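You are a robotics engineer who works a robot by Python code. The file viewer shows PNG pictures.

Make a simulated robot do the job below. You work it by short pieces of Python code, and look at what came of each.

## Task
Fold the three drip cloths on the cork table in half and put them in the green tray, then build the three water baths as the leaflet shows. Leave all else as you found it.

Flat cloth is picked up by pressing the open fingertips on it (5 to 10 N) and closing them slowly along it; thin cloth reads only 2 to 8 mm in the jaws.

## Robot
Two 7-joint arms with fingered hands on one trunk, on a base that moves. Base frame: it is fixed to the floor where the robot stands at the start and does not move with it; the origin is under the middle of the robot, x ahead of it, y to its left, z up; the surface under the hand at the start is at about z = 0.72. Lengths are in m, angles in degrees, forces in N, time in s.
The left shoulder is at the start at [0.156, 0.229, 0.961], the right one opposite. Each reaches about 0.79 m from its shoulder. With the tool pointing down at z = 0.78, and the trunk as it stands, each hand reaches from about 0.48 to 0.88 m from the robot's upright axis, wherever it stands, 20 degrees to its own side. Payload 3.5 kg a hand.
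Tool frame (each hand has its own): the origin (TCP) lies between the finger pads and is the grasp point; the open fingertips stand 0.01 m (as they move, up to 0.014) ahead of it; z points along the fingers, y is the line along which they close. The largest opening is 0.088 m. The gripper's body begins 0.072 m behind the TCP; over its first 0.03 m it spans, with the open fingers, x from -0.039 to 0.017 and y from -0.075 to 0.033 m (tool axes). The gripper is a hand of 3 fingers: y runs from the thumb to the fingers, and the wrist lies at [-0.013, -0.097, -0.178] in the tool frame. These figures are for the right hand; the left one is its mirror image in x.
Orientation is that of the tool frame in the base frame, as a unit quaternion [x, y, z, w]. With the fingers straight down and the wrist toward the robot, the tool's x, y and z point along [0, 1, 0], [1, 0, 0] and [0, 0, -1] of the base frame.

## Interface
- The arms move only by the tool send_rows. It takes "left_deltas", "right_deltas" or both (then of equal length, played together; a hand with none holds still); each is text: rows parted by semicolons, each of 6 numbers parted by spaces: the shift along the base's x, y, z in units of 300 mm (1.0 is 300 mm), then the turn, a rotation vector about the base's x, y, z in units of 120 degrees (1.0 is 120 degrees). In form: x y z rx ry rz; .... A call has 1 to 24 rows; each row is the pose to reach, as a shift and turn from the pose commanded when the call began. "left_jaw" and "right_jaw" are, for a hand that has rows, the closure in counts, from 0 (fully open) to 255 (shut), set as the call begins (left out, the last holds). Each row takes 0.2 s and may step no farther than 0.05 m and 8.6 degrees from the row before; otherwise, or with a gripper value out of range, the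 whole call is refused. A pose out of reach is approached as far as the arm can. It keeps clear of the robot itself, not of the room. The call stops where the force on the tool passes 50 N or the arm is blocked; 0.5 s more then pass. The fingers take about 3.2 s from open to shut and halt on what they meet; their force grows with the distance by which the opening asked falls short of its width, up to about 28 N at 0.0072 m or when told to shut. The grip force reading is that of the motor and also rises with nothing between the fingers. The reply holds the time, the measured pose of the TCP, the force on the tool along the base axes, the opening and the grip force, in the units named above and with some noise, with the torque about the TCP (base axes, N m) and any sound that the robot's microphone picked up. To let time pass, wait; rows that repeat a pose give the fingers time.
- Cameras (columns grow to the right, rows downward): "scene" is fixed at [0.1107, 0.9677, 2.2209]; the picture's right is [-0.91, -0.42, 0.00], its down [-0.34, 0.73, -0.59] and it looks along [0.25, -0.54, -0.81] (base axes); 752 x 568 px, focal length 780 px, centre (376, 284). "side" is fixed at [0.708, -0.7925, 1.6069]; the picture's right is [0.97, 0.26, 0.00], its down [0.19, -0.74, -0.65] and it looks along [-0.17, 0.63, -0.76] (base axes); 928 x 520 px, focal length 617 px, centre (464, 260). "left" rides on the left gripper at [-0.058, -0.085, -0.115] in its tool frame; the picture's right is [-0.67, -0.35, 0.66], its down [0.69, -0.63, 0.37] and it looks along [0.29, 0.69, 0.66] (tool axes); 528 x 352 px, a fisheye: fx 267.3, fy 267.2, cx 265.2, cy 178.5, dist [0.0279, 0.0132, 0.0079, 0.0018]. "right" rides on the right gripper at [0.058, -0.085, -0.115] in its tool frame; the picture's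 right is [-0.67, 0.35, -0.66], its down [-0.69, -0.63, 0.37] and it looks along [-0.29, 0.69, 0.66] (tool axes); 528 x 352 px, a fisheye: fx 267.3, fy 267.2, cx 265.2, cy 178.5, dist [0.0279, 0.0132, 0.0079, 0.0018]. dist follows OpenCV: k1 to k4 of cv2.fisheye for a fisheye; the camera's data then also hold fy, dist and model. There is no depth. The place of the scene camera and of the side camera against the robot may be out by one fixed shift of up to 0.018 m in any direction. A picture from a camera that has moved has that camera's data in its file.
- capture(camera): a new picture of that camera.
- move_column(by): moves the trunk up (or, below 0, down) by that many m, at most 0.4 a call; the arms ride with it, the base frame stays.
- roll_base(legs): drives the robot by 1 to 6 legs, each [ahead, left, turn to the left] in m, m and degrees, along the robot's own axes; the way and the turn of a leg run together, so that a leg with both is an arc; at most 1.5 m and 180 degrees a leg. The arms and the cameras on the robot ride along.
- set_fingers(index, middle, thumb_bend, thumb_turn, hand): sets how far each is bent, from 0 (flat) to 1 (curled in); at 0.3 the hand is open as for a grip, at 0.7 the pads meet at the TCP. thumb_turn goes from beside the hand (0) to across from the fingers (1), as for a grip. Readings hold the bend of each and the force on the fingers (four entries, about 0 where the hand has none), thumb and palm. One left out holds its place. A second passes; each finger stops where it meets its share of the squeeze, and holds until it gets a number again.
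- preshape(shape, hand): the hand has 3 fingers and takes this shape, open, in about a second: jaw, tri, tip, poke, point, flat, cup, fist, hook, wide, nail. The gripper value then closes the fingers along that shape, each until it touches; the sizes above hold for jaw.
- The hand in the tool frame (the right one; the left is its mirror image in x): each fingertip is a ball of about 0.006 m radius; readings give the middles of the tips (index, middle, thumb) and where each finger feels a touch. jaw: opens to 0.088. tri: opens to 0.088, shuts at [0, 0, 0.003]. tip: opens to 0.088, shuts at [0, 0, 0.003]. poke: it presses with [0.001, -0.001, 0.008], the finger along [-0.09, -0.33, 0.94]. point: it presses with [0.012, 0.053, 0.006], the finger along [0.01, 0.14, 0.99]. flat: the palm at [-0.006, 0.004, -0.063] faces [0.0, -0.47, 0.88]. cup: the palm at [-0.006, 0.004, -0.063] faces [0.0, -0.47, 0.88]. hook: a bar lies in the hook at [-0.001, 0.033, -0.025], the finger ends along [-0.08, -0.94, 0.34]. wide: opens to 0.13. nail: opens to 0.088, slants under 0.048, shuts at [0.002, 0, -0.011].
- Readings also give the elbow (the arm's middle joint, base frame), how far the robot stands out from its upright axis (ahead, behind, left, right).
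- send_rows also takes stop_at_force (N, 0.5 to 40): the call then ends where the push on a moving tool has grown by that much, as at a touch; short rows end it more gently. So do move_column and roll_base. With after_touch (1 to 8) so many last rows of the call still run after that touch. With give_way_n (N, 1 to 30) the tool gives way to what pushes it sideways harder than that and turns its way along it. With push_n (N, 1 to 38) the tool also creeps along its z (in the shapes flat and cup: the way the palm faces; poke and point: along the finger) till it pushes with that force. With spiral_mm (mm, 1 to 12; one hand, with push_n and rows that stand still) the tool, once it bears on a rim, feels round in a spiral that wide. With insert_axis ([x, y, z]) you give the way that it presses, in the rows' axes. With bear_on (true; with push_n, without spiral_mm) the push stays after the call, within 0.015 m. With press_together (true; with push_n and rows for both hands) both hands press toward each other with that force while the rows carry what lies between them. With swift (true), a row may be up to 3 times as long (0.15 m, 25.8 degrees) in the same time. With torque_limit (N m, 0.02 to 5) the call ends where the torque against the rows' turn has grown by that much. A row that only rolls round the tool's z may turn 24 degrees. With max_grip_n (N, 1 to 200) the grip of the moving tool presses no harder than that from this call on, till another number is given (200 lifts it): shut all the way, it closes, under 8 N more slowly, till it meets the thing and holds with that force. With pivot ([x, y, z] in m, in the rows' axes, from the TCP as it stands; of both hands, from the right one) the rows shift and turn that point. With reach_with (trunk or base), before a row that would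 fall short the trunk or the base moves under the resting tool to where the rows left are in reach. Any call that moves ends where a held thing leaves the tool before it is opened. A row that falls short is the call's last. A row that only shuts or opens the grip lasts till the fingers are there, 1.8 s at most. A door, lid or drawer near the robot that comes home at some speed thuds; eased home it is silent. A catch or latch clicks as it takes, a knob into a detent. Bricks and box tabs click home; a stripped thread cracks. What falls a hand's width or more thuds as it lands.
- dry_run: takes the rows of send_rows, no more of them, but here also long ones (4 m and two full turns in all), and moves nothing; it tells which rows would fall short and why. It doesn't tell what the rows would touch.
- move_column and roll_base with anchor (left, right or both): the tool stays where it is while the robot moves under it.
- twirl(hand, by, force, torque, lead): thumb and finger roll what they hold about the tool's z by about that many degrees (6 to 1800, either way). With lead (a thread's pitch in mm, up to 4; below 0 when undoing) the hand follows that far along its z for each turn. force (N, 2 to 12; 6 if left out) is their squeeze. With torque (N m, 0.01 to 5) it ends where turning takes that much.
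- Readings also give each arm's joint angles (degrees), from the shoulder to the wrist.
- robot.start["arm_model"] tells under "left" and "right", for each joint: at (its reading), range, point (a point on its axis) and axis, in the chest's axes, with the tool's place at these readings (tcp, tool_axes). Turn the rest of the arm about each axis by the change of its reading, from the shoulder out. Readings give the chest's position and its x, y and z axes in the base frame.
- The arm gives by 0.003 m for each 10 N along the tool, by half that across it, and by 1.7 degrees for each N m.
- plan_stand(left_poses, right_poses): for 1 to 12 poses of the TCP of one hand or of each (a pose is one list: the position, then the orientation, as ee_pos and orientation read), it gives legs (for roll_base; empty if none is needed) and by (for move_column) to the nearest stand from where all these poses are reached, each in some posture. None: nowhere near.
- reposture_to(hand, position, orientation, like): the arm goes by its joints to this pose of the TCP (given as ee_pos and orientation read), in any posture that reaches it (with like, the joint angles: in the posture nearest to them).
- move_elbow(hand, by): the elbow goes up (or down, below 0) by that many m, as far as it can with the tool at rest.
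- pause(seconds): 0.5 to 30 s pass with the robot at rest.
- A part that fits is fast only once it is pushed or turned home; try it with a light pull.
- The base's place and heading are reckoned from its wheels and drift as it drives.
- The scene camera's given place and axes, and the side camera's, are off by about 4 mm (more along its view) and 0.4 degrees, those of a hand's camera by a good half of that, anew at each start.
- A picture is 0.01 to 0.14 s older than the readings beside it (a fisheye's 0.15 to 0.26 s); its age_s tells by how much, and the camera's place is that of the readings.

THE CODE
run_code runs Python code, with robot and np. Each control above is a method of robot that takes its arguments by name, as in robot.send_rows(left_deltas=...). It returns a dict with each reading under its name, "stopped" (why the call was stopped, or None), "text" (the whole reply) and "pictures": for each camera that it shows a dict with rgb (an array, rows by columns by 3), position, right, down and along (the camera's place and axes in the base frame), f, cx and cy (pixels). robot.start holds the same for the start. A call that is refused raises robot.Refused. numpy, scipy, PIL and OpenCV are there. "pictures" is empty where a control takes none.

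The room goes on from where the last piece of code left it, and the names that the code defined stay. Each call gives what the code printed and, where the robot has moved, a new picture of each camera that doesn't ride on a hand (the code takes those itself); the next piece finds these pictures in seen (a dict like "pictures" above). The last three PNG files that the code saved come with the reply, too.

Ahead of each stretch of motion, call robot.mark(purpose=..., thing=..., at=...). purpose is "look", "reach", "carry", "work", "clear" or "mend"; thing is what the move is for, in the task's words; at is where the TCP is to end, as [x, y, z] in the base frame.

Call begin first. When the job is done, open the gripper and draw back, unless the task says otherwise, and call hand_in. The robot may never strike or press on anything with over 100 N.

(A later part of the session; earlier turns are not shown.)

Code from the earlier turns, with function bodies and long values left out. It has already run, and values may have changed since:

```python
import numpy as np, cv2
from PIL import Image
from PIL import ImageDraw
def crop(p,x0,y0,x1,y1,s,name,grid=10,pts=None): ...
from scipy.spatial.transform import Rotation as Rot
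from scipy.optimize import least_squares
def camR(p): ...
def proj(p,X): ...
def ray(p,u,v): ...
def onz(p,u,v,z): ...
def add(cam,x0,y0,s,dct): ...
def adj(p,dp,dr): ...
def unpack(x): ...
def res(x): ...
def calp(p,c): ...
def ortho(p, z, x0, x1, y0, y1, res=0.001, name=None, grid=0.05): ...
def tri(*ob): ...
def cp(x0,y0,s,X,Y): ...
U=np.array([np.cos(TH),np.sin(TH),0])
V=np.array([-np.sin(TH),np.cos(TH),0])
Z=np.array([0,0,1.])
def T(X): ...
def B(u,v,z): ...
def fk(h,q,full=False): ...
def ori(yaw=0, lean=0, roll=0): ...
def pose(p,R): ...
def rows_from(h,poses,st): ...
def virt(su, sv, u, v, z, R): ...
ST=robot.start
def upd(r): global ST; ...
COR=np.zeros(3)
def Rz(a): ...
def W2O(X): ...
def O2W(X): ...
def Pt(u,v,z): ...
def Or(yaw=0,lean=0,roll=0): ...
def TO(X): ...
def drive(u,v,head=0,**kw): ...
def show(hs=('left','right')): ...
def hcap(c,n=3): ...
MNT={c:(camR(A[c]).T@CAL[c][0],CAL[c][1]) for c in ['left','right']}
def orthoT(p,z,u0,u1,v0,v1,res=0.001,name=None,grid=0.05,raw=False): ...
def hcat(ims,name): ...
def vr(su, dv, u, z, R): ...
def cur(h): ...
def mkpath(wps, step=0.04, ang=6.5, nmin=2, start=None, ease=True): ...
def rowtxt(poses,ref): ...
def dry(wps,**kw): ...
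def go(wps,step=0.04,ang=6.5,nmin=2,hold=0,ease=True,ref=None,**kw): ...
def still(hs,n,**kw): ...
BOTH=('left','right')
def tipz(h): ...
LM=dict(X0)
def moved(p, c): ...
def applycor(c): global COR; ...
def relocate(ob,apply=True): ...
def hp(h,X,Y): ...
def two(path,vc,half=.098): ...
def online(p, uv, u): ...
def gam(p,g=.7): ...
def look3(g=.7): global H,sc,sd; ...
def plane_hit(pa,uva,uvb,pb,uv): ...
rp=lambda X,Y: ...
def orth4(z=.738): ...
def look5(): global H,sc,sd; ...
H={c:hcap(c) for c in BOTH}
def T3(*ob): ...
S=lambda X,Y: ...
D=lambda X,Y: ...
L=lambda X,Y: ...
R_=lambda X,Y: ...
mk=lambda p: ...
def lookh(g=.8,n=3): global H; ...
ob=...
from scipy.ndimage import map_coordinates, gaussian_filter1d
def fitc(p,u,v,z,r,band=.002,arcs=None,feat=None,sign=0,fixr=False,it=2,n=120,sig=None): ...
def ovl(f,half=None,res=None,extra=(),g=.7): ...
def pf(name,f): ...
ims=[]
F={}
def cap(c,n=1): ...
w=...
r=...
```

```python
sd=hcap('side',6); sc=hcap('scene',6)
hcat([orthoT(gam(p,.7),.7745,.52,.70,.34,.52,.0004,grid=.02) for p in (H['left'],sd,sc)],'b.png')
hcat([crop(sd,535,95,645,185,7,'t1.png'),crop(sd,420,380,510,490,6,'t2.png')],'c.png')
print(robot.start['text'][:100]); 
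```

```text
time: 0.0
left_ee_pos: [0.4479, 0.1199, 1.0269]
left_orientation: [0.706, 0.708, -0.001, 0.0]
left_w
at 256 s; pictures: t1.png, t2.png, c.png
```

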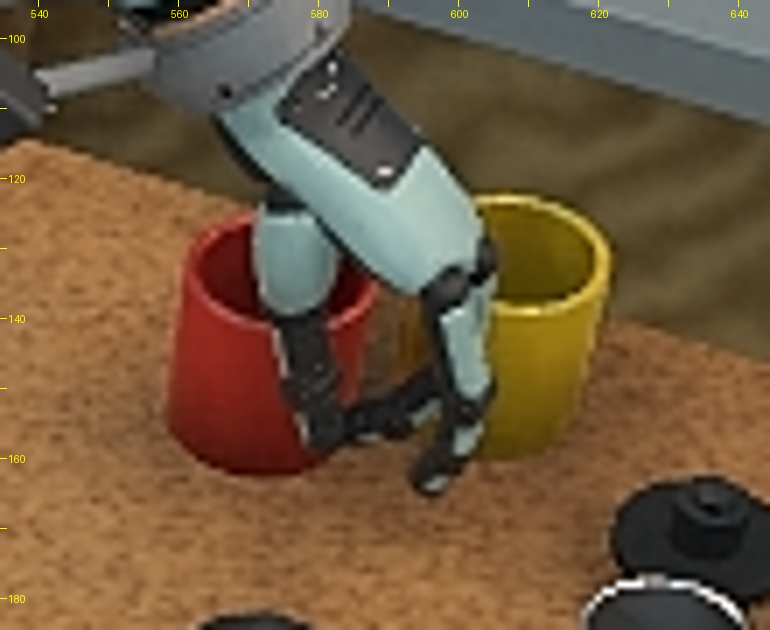

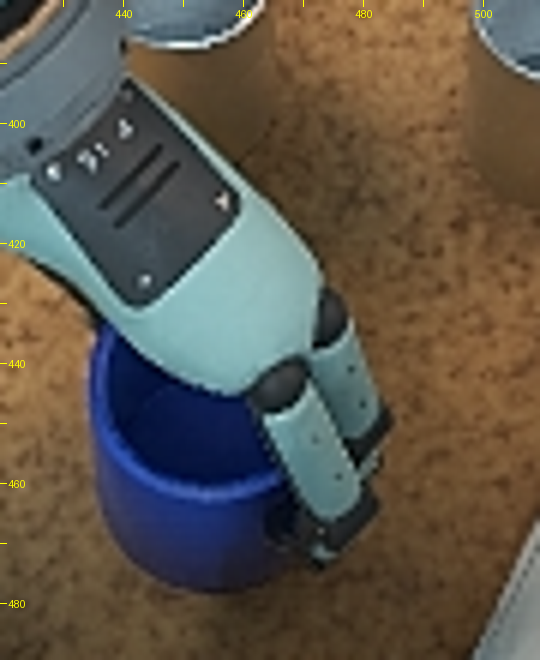

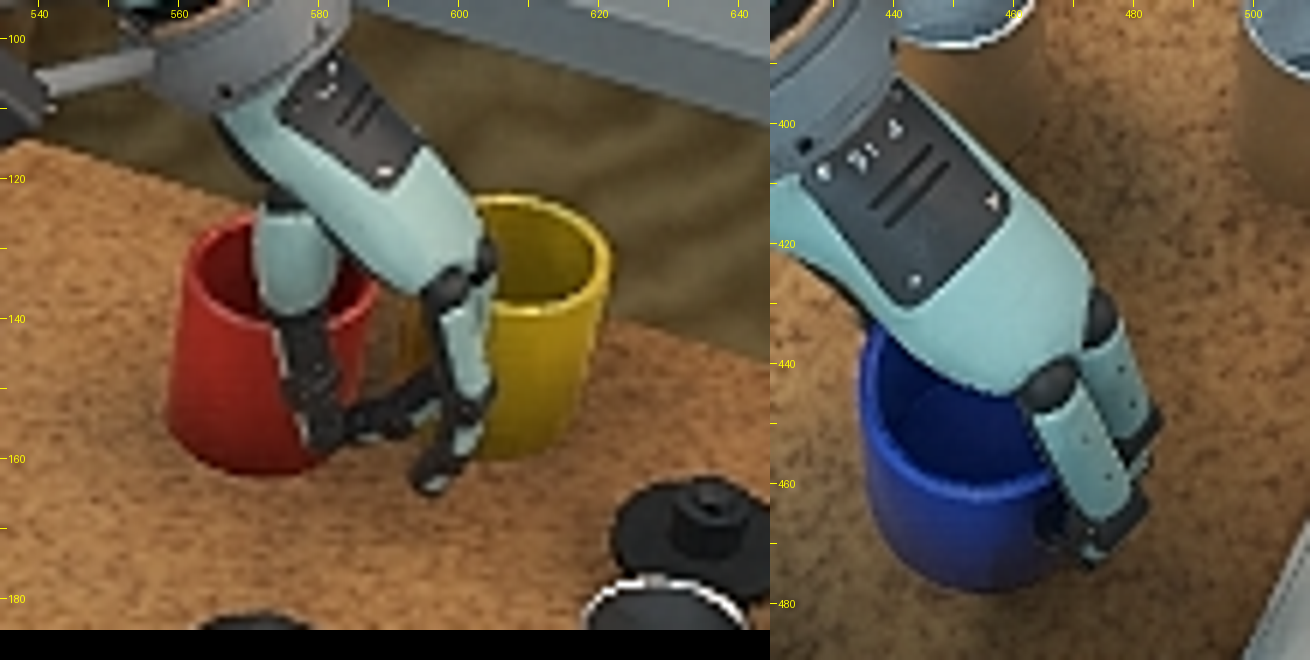

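```python
a=onz(H['left'],*hp('left',352,478),.7745); print(T(a))
b=onz(sd,*cp(535,95,7,285,268),.7745); print(T(b))
u,v,z=T(b)
F['red']=fitc(H['left'],u,v,.7745,.025,band=.004,it=3); pf('red',F['red'])
F['reds']=fitc(sd,u,v,.7745,.025,band=.003,it=3); pf('red side',F['reds'])
F['yels']=fitc(sd,.642,.466,.7745,.025,band=.003,it=3); pf('yel side',F['yels'])
F['yel']=fitc(H['left'],.643,.467,.7745,.025,band=.003,it=3,arcs=[(120,300)]); pf('yel',F['yel'])
F['blu']=fitc(H['right'],.680,-.299,.7745,.025,band=.003,it=3,arcs=[(-10,150)],fixr=True); pf('blu',F['blu'])
hcat([ovl(F[k]) for k in ('red','reds','yels','blu')],'c.png')
hcat([orthoT(gam(p,.7),.7745,.52,.70,.34,.52,.0004,grid=.02) for p in (H['left'],sd,sc)],'b.png')
```

```text
[0.5862 0.4236 0.7745]
[0.5815 0.4295 0.7745]
red u 0.5835 v 0.4273 z 0.7745 D 0.0517 inl 79/120
red side u 0.5819 v 0.4267 z 0.7745 D 0.0506 inl 52/120
yel side u 0.6413 v 0.4682 z 0.7745 D 0.0497 inl 55/120
yel u 0.6408 v 0.4667 z 0.7745 D 0.0493 inl 27/60
blu u 0.6824 v -0.2997 z 0.7745 D 0.0500 inl 34/54
at 256 s; pictures: c.png, b.png
```

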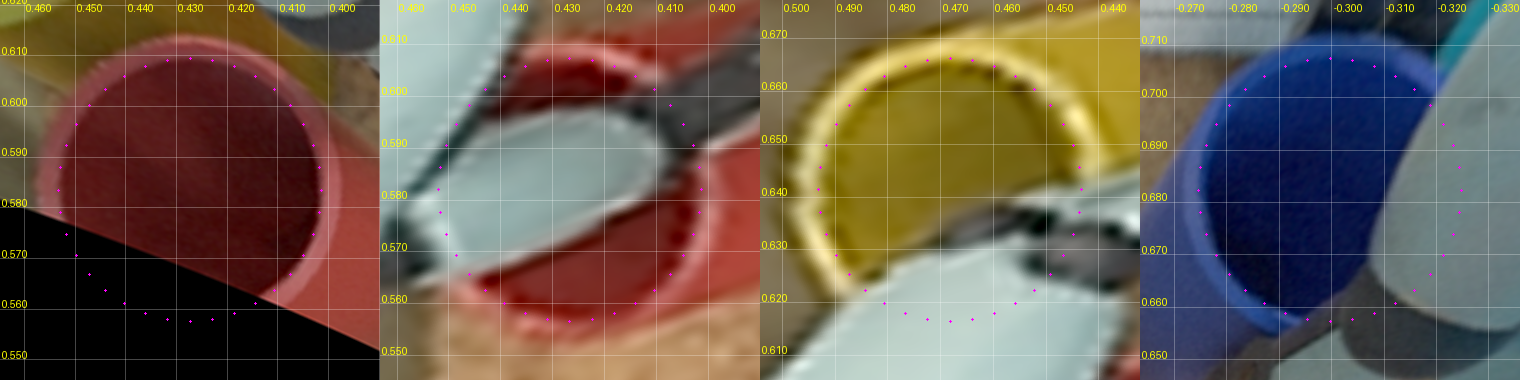

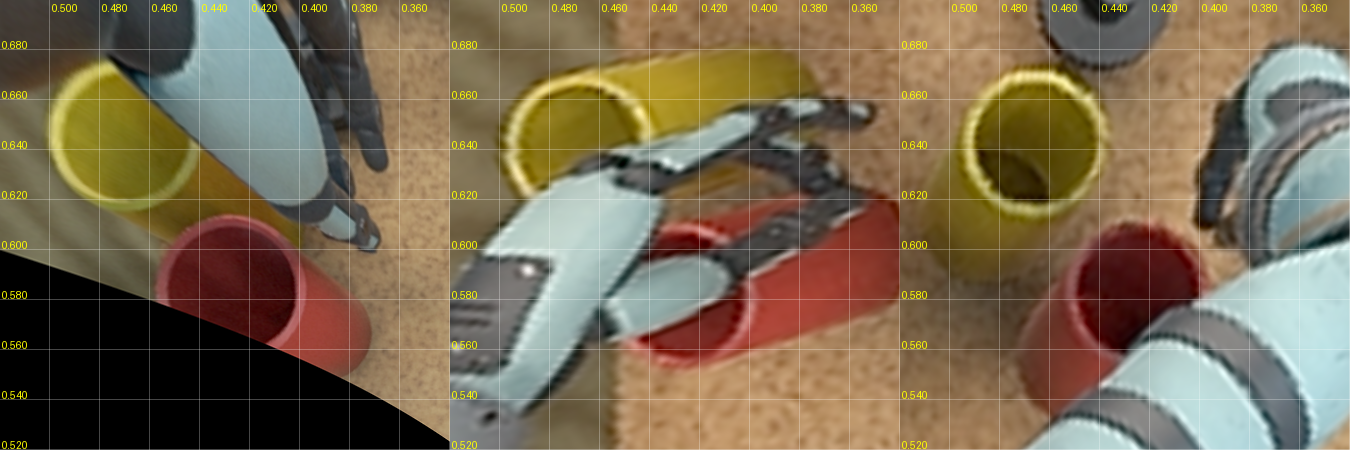

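```python
def grip(h): print(h,'w',ST[h+'_width'],'F',ST[h+'_gripper_force'],'ff',ST[h+'_finger forces'],'tips',ST[h+'_fingertips'],'touch',ST.get(h+'_touch'),'bend',ST[h+'_bend'])
robot.mark(purpose='mend',thing='red sleeve',at=[float(x) for x in Pt(.568,.431,.822)])
w={'left':[(Pt(.618,.381,.803),Or(-3,0)),(Pt(.595,.405,.823),Or(-15,0)),(Pt(.568,.431,.822),Or(-25,0))],
   'right':[(Pt(.6804,-.2984,.768),Or(-15,0)),(Pt(.6804,-.2984,.773),Or(-15,0)),(Pt(.6804,-.2984,.779),Or(-15,0))]}
if dry(w): r=go(w,step=.02,ang=5,left_jaw=10)
show(BOTH); grip('right'); grip('left'); lookh(n=4)
F['red']=fitc(H['left'],.5825,.425,.777,.025,band=.003,it=3); pf('red',F['red'])
z=TO(ST['right_ee_pos'])[2]+.010
F['blu']=fitc(H['right'],.682,-.2997,z,.025,band=.003,it=3,arcs=[(-10,150)],fixr=True); pf('blu',F['blu'])
hcat([ovl(F[k]) for k in ('red','blu')],'c.png')
```

```text
dry 6 rows: every row is in reach
left uvz [0.5689 0.4314 0.8224] F [-0.2, -0.2, 0.1] w 0.0823 grip 0.1 ff [0.0, 0.1, 0.0, 0.0, 0.1, 0.0] elb [0.2203 0.6004 0.97  ] q [105.0, 116.7, -61.1, 116.3, 126.5, -67.6, 24.3]
right uvz [ 0.68   -0.2984  0.7789] F [-0.3, 0.7, -1.3] w 0.0522 grip 9.8 ff [5.1, 3.9, 0.0, 0.1, 8.9, 0.0] elb [ 0.3175 -0.4071  0.967 ] q [130.8, 94.4, -95.2, 99.4, -123.6, 73.7, -147.1]
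right w 0.0522 F 9.8 ff [5.1, 3.9, 0.0, 0.1, 8.9, 0.0] tips [[0.0051, 0.0314, 0.004], [-0.0095, 0.0309, 0.0031], [-0.0003, -0.0322, 0.0029]] touch [[0.004, 0.0291, 0.0043], [-0.009, 0.0281, 0.0031], [-0.0002, -0.0283, 0.0023]] bend [0.46, 0.46, 0.47, 0.99]
left w 0.0823 F 0.1 ff [0.0, 0.1, 0.0, 0.0, 0.1, 0.0] tips [[-0.0062, 0.0486, 0.0025], [0.0083, 0.048, 0.0041], [0.0003, -0.0484, 0.0024]] touch None bend [0.31, 0.32, 0.33, 0.98]
red u 0.5817 v 0.4266 z 0.7770 D 0.0493 inl 120/120
blu u 0.6822 v -0.2994 z 0.7889 D 0.0500 inl 25/54
at 258 s; pictures: scene, side, a.png, c.png
```

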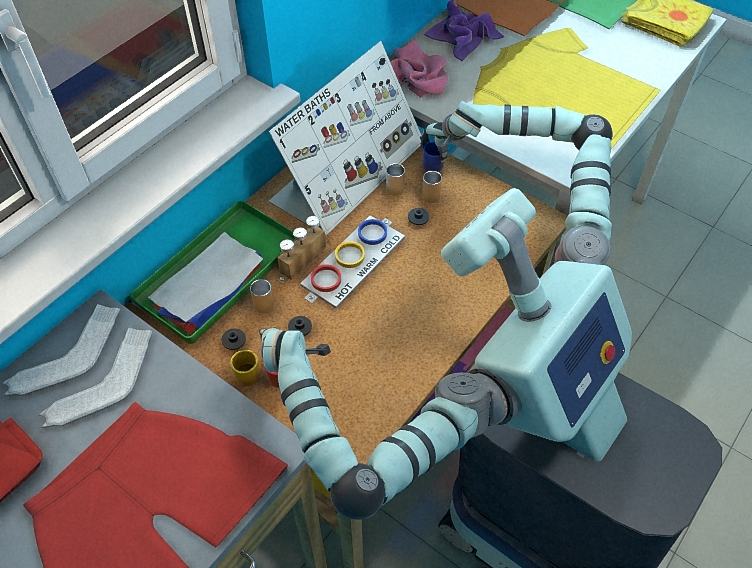

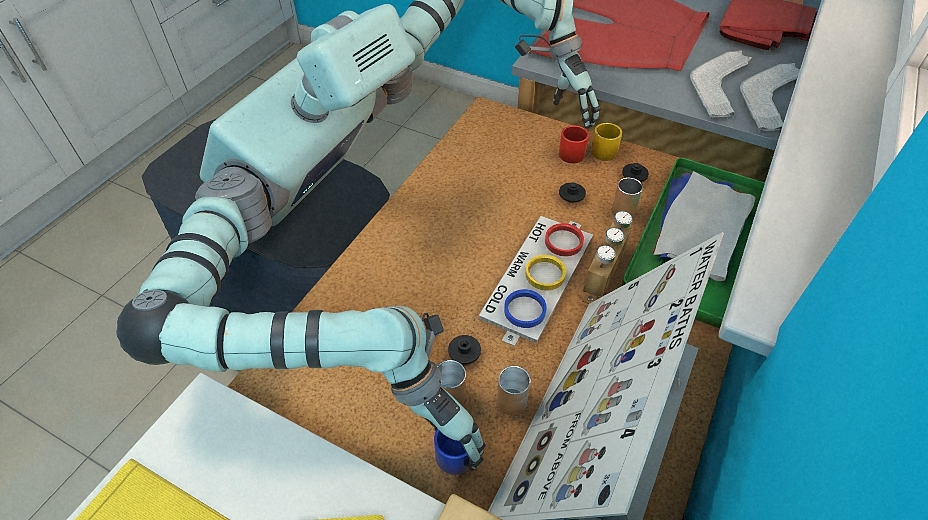

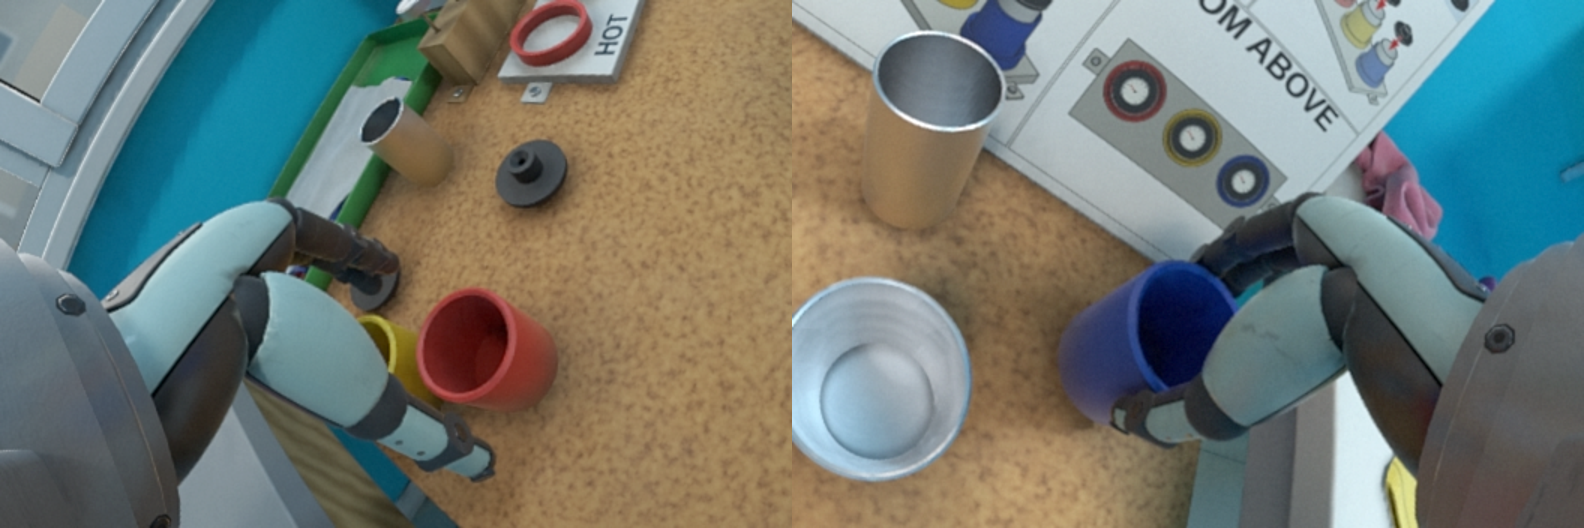

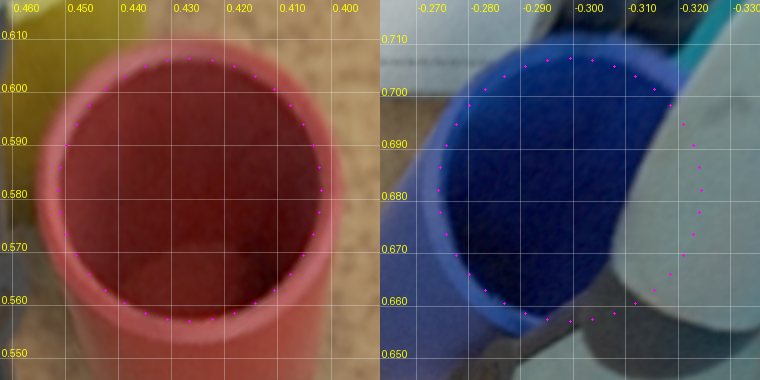

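```python
robot.mark(purpose='reach',thing='red sleeve',at=[float(x) for x in Pt(.5834,.427,.7645)])
w={'left':[(Pt(.581,.428,.80),Or(-25,0)),(Pt(.5834,.427,.783),Or(-25,0)),(Pt(.5834,.427,.7635),Or(-25,0))],
   'right':[(Pt(.679,-.2984,.815),Or(-15,0)),(Pt(.675,-.29,.845),Or(-14,0)),(Pt(.668,-.255,.858),Or(-12,0))]}
if dry(w):
    r=go(w,step=.025,left_jaw=30); show(BOTH); p0=hcap('left',1)
    r=still(['left'],2,left_jaw=104,max_grip_n=6)
show(BOTH); grip('right'); grip('left'); lookh(n=3)
Image.fromarray(gam(p0,.8)['rgb']).resize((792,528),Image.BICUBIC).save('b.png')
```

```text
dry 4 rows: every row is in reach
left uvz [0.583  0.427  0.7633] F [-0.2, -0.3, 0.8] w 0.0791 grip 0.0 ff [0.1, 0.0, 0.0, 0.0, 0.0, 0.0] elb [0.2354 0.6012 0.962 ] q [99.1, 114.0, -65.6, 117.5, 117.3, -55.8, 22.4]
right uvz [ 0.6684 -0.2549  0.8583] F [0.7, -1.2, -0.4] w 0.0518 grip 9.9 ff [6.1, 4.0, 0.0, 0.0, 9.8, 0.1] elb [ 0.3231 -0.3938  0.993 ] q [142.9, 91.6, -94.6, 99.5, -122.2, 86.9, -154.3]
left uvz [0.5831 0.4269 0.7636] F [0.0, -0.2, 0.9] w 0.0542 grip 6.1 ff [2.8, 1.9, 0.2, 0.0, 4.4, 0.0] elb [0.2354 0.6012 0.962 ] q [99.1, 114.0, -65.5, 117.5, 117.4, -55.8, 22.4]
right uvz [ 0.6684 -0.2551  0.8581] F [0.8, -1.3, -0.2] w 0.0518 grip 10.4 ff [6.1, 4.0, 0.0, 0.1, 9.8, 0.0] elb [ 0.3231 -0.3938  0.993 ] q [142.9, 91.7, -94.6, 99.4, -122.1, 86.8, -154.3]
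right w 0.0518 F 10.4 ff [6.1, 4.0, 0.0, 0.1, 9.8, 0.0] tips [[0.0052, 0.032, 0.0034], [-0.0095, 0.0309, 0.0031], [-0.0003, -0.0322, 0.0029]] touch [[0.0035, 0.0296, 0.0036], [-0.0076, 0.0271, 0.0034], [0.0003, -0.0284, 0.0025]] bend [0.46, 0.46, 0.47, 0.99]
left w 0.0542 F 6.1 ff [2.8, 1.9, 0.2, 0.0, 4.4, 0.0] tips [[-0.005, 0.0342, 0.0043], [0.009, 0.0319, 0.0043], [0.0011, -0.032, 0.0025]] touch [[-0.0045, 0.0301, 0.0039], [0.0077, 0.0276, 0.0036], [-0.0007, -0.0282, 0.0032]] bend [0.45, 0.46, 0.45, 0.99]
at 261 s; pictures: scene, side, a.png, b.png
```

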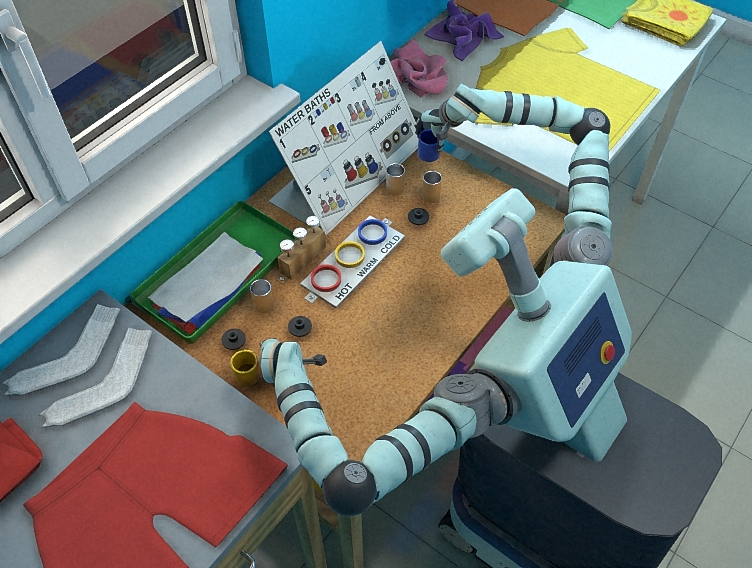

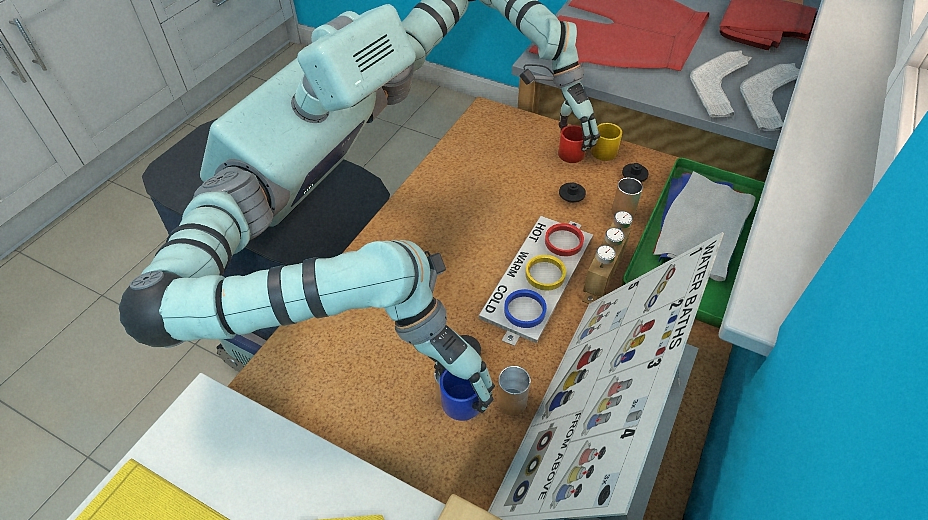

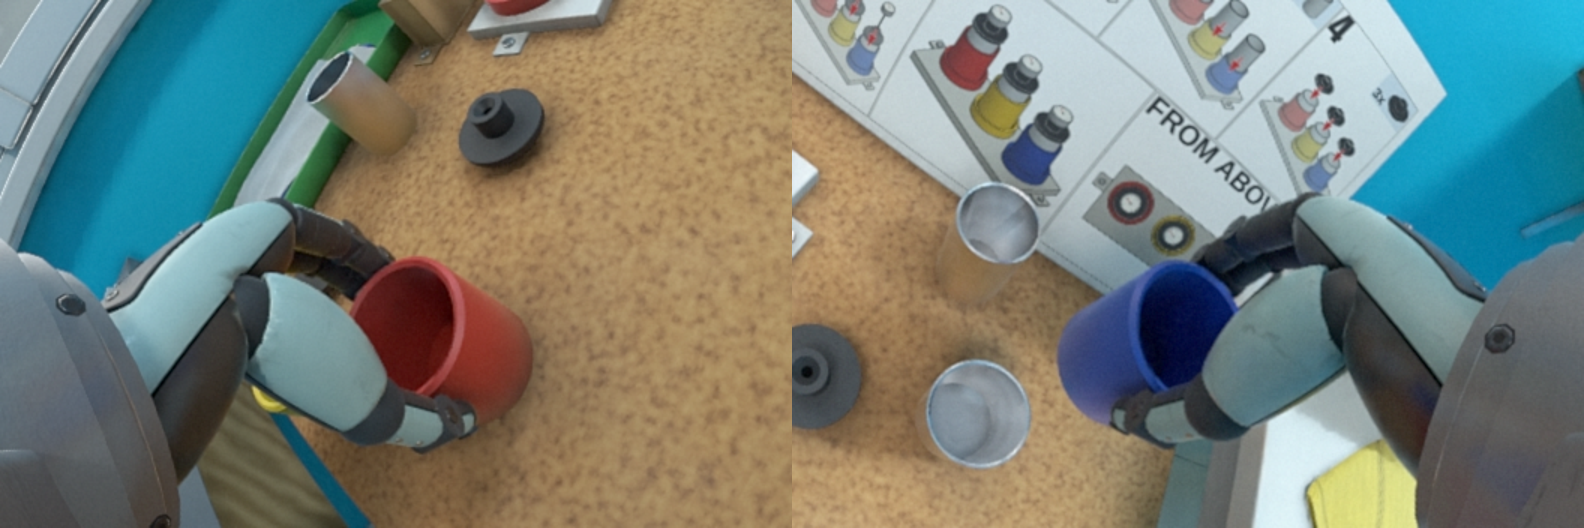

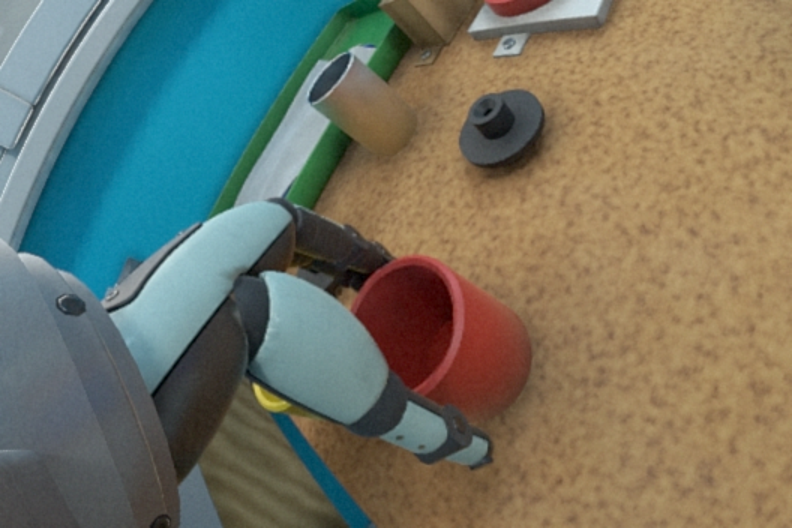

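```python
def camuv(p): return T(p['position'])
def toolof(h): return TO(ST[h+'_ee_pos'])
def inhand(h,p,zt,zb,Rin,Rout,c0,yaw,feat=None,show_=True):
    s=1 if h=='left' else -1   # camera lies toward angle:
    a=np.degrees(np.arctan2(-s*.058,-.085))+yaw
    at=(a+s*20,a+s*160) if s>0 else (a+s*160,a+s*20)
    ft=fitc(p,c0[0],c0[1],zt,Rin,band=.002,it=3,arcs=[at],fixr=True,n=180)
    ab=(a+s*0,a+s*80) if s>0 else (a+s*80,a+s*0)
    fb=fitc(p,ft['u'],ft['v'],zb,Rout,band=.002,it=3,arcs=[ab],fixr=True,n=180)
    pf(h+' top',ft); pf(h+' bot',fb); return ft,fb
ft,fb=inhand('left',H['left'],.7748,.719,.025,.0287,(.5834,.427),-25)
t=toolof('right'); 
gt,gb=inhand('right',H['right'],t[2]+.0102,t[2]-.0455,.025,.0287,(t[0]+.002,t[1]-.001),-12)
f0,f1=inhand('left',p0,.7748,.719,.025,.0287,(.5834,.427),-25)
print(toolof('left'),t)
hcat([ovl(f) for f in (ft,fb,gt,gb)],'b.png')
```

```text
left top u 0.5845 v 0.4259 z 0.7748 D 0.0500 inl 69/70
left bot u 0.5831 v 0.4259 z 0.7190 D 0.0574 inl 38/40
right top u 0.6712 v -0.2562 z 0.8683 D 0.0500 inl 29/70
right bot u 0.6697 v -0.2556 z 0.8126 D 0.0574 inl 39/40
left top u 0.5848 v 0.4256 z 0.7748 D 0.0500 inl 68/70
left bot u 0.5840 v 0.4255 z 0.7190 D 0.0574 inl 38/40
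[0.5831 0.4269 0.7636] [ 0.6684 -0.2551  0.8581]
at 261 s; pictures: b.png
```

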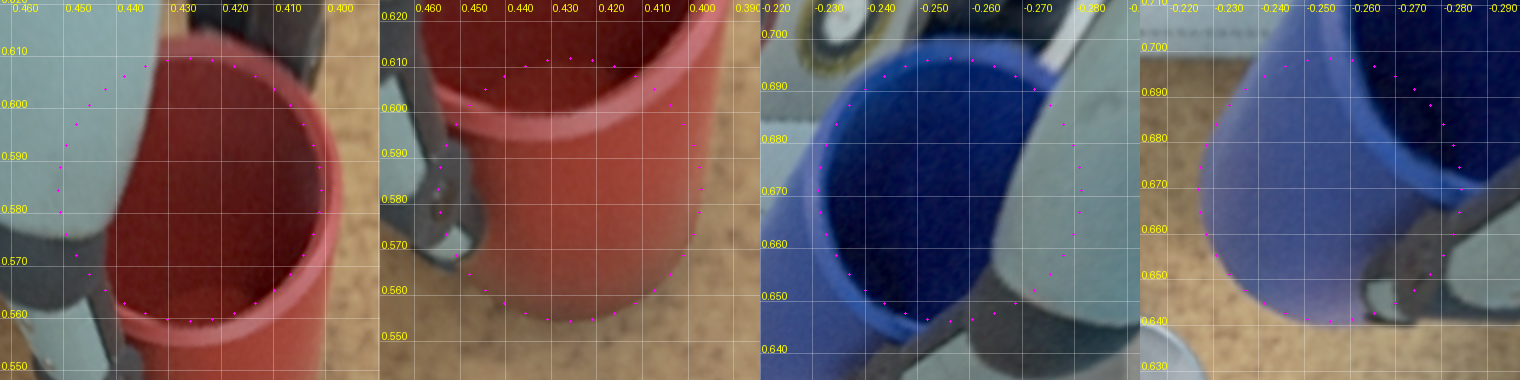

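```python
robot.mark(purpose='carry',thing='red and blue sleeves',at=[float(x) for x in Pt(.664,.1675,.774)])
w={'left':[(Pt(.584,.425,.79),Or(-25,0)),(Pt(.61,.35,.818),Or(-15,0)),(Pt(.655,.222,.815),Or(0,0))],
   'right':[(Pt(.666,-.22,.86),Or(-10,0)),(Pt(.663,-.145,.852),Or(-5,0)),(Pt(.66,-.07,.82),Or(0,0))]}
if dry(w): r=go(w,step=.03)
show(BOTH); grip('right'); grip('left'); lookh(n=4); sd=hcap('side',4)
F['rr']=fitc(H['left'],.6645,.167,.7398,.031,band=.002,it=3); F['rb']=fitc(H['right'],.664,-.0134,.739,.031,band=.002,it=3)
F['ry']=fitc(H['left'],.664,.077,.7398,.031,band=.002,it=3); F['ryR']=fitc(H['right'],.664,.077,.7398,.031,band=.002,it=3)
for k in ('rr','rb','ry','ryR'): pf(k,F[k])
hcat([ovl(F[k]) for k in ('rr','rb','ry','ryR')],'b.png')
```

```text
dry 8 rows: every row is in reach
left uvz [0.6551 0.2214 0.8155] F [-0.4, 1.1, -0.8] w 0.0542 grip 6.6 ff [3.0, 1.8, 0.1, 0.1, 4.8, 0.1] elb [0.4265 0.4886 0.955 ] q [124.6, 70.2, -70.5, 109.1, 102.9, -100.9, 99.9]
right uvz [ 0.6598 -0.0699  0.82  ] F [0.1, -1.2, 0.9] w 0.0518 grip 10.0 ff [6.0, 4.0, 0.1, 0.0, 9.9, 0.0] elb [ 0.4008 -0.3252  1.    ] q [139.5, 72.0, -90.3, 107.4, -127.2, 85.6, -135.8]
right w 0.0518 F 10.0 ff [6.0, 4.0, 0.1, 0.0, 9.9, 0.0] tips [[0.0052, 0.032, 0.0034], [-0.0095, 0.0309, 0.0031], [0.0012, -0.0316, 0.0031]] touch [[0.0038, 0.0281, 0.003], [-0.0081, 0.0282, 0.004], [-0.0005, -0.0282, 0.0027]] bend [0.46, 0.46, 0.47, 0.99]
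left w 0.0542 F 6.6 ff [3.0, 1.8, 0.1, 0.1, 4.8, 0.1] tips [[-0.0059, 0.0334, 0.0038], [0.009, 0.0319, 0.0043], [0.0011, -0.032, 0.0025]] touch [[-0.0038, 0.0287, 0.004], [0.0077, 0.0278, 0.003], [-0.0016, -0.0277, 0.0029]] bend [0.45, 0.46, 0.45, 0.99]
rr u 0.6640 v 0.1666 z 0.7398 D 0.0632 inl 41/120
rb u 0.6667 v -0.0139 z 0.7390 D 0.0619 inl 111/120
ry u 0.6649 v 0.0764 z 0.7398 D 0.0606 inl 31/120
ryR u 0.6671 v 0.0784 z 0.7398 D 0.0615 inl 114/120
at 263 s; pictures: scene, side, a.png, b.png
```

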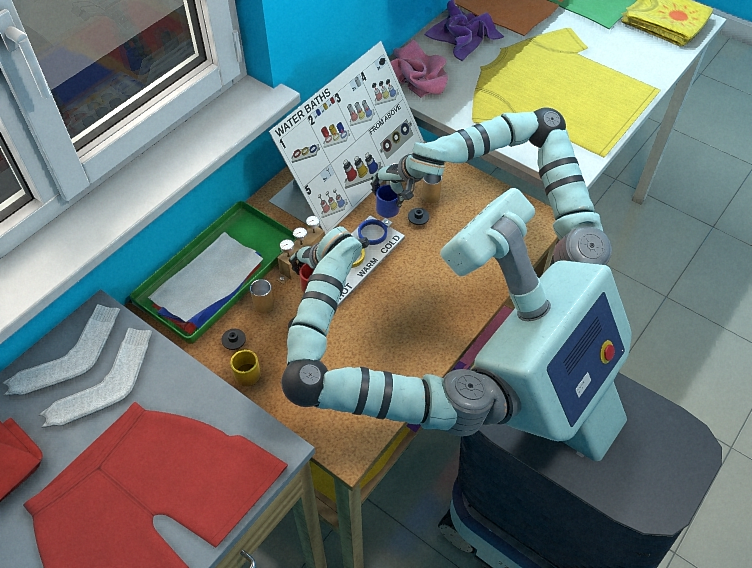

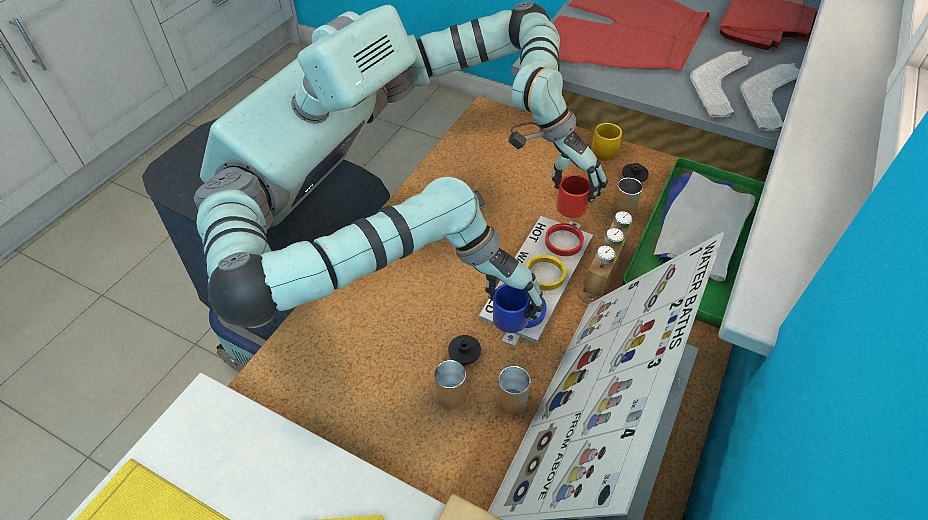

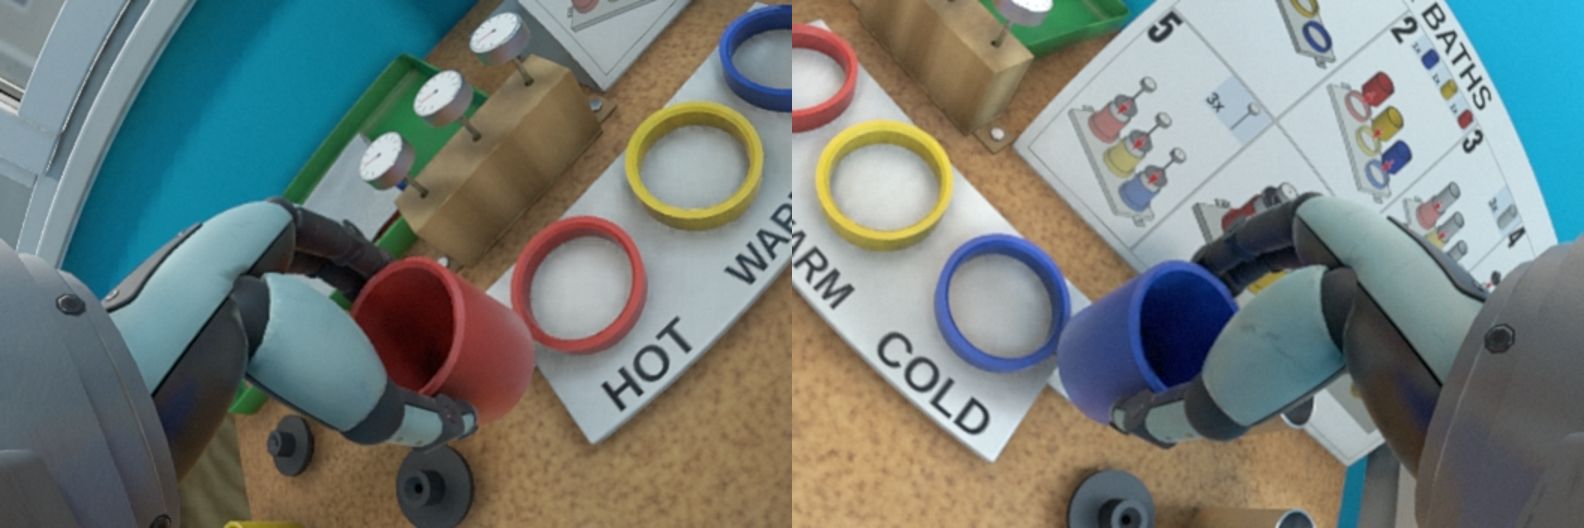

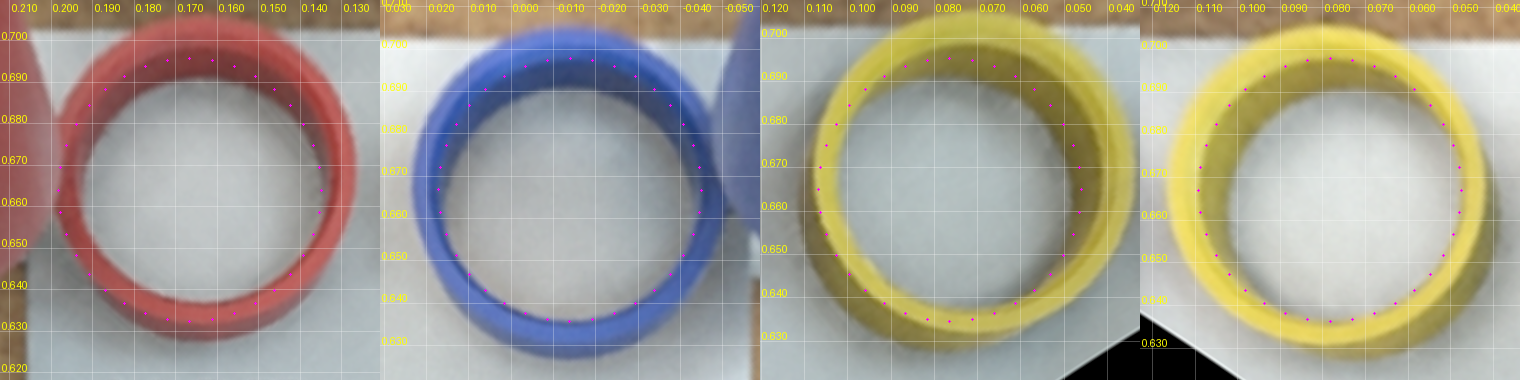

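```python
HA=dict(H)
ims=[orthoT(gam(p,.8),.7283,.58,.73,-.09,.25,.00025,grid=.01) for p in (H['left'],H['right'])]
I=Image.new('RGB',(ims[0].width,ims[0].height*2)); I.paste(ims[0],(0,0)); I.paste(ims[1],(0,ims[0].height)); I.save('b.png')
print(camuv(H['left']),camuv(H['right']),ST['robot x, y, heading'],ST['chest position'])
```

```text
[0.5692 0.1627 0.9301] [ 0.5736 -0.0121  0.9351] [0.0217, 0.0849, -11.4] [0.151, 0.0573, 0.8816]
at 263 s; pictures: b.png
```

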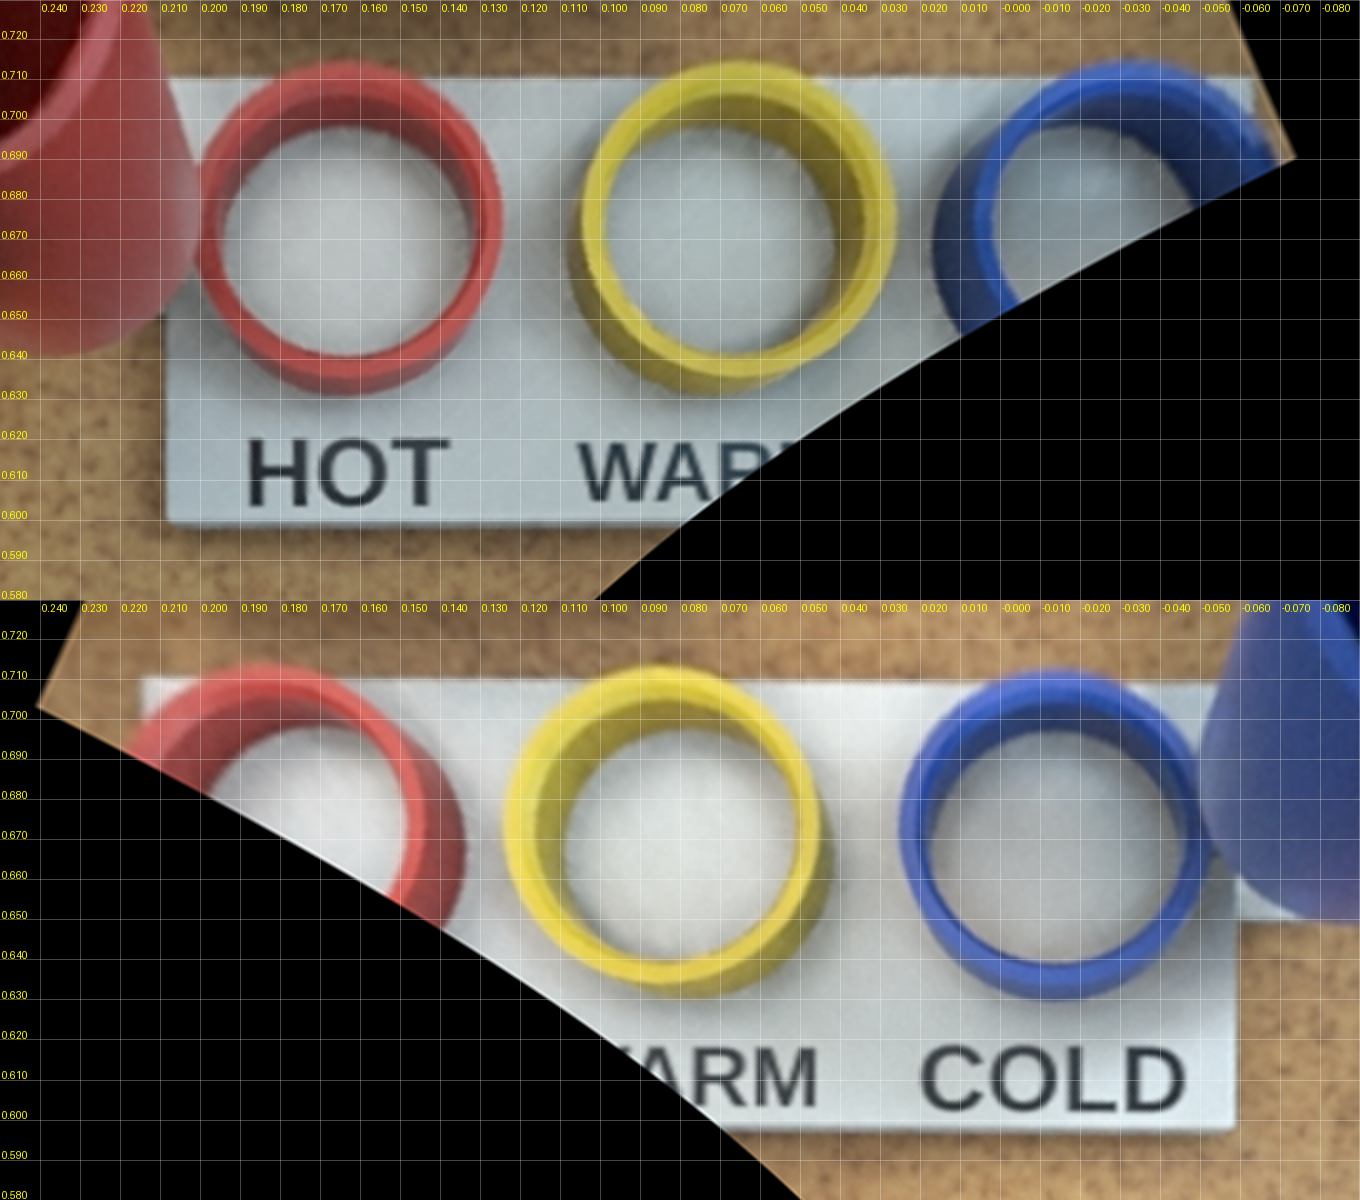

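```python
DZ=.002
def held(h,yaw,zt_off,zb_off,Rin,Rout):
    t=toolof(h); ft,fb=inhand(h,H[h],t[2]+zt_off+DZ,t[2]+zb_off+DZ,Rin,Rout,(t[0],t[1]),yaw)
    o=np.array([fb['u']-t[0],fb['v']-t[1]]); print(' offsets top',np.round([ft['u']-t[0],ft['v']-t[1]],4),'bot',o.round(4)); return o,ft,fb
oL,_,_=held('left',0,.0112,-.0446,.0245,.0283); oR,_,_=held('right',0,.0102,-.0455,.0245,.0283)
F['rr']=fitc(H['left'],.6664,.1635,.7418,.0302,band=.0012,it=3); F['rb']=fitc(H['right'],.6653,-.0139,.7418,.0302,band=.0012,it=3)
pf('rr',F['rr']); pf('rb',F['rb'])
tL=np.array([F['rr']['u'],F['rr']['v']])-oL; tR=np.array([F['rb']['u'],F['rb']['v']])-oR; print(tL,tR)
w={'left':[(Pt(tL[0]-.001,tL[1]+.008,.805),Or(0,0)),(Pt(*tL,.794),Or(0,0))],
   'right':[(Pt(tR[0]-.001,tR[1]-.008,.807),Or(0,0)),(Pt(*tR,.795),Or(0,0))]}
if dry(w) and np.abs(tL-[.665,.165]).max()<.005 and np.abs(tR-[.665,-.014]).max()<.005: r=go(w,step=.02)
show(BOTH); lookh(n=4); sd=hcap('side',4)
hcat([orthoT(gam(H['left'],.7),.7418,.61,.72,.11,.22,.0002,grid=.01),orthoT(gam(H['right'],.7),.7418,.61,.72,-.07,.04,.0002,grid=.01)],'b.png')
crop(sd,480,190,620,345,6,'c.png')
```

```text
left top u 0.6543 v 0.2196 z 0.8287 D 0.0490 inl 66/70
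left bot u 0.6537 v 0.2196 z 0.7729 D 0.0566 inl 34/40
 offsets top [-0.0008 -0.0018] bot [-0.0014 -0.0018]
right top u 0.6613 v -0.0706 z 0.8322 D 0.0490 inl 70/70
right bot u 0.6603 v -0.0689 z 0.7765 D 0.0566 inl 33/40
 offsets top [ 0.0015 -0.0007] bot [0.0005 0.001 ]
rr u 0.6667 v 0.1634 z 0.7418 D 0.0608 inl 118/120
rb u 0.6654 v -0.0138 z 0.7418 D 0.0610 inl 112/120
[0.66809555 0.16516558] [ 0.66489972 -0.01487907]
dry 3 rows: every row is in reach
left uvz [0.668  0.1662 0.7935] F [-1.6, -0.5, -0.5] w 0.0542 grip 6.0 ff [2.9, 1.9, 0.0, 0.1, 4.8, 0.0] elb [0.4562 0.4443 0.946 ] q [124.6, 60.0, -73.0, 104.0, 98.3, -100.8, 105.5]
right uvz [ 0.6643 -0.0145  0.7953] F [0.3, -2.1, 2.0] w 0.0518 grip 9.6 ff [6.2, 4.0, 0.0, 0.0, 9.9, 0.0] elb [ 0.4303 -0.282   0.999 ] q [139.0, 62.0, -92.2, 104.2, -129.7, 85.4, -128.7]
at 264 s; pictures: scene, side, a.png, b.png, c.png
```

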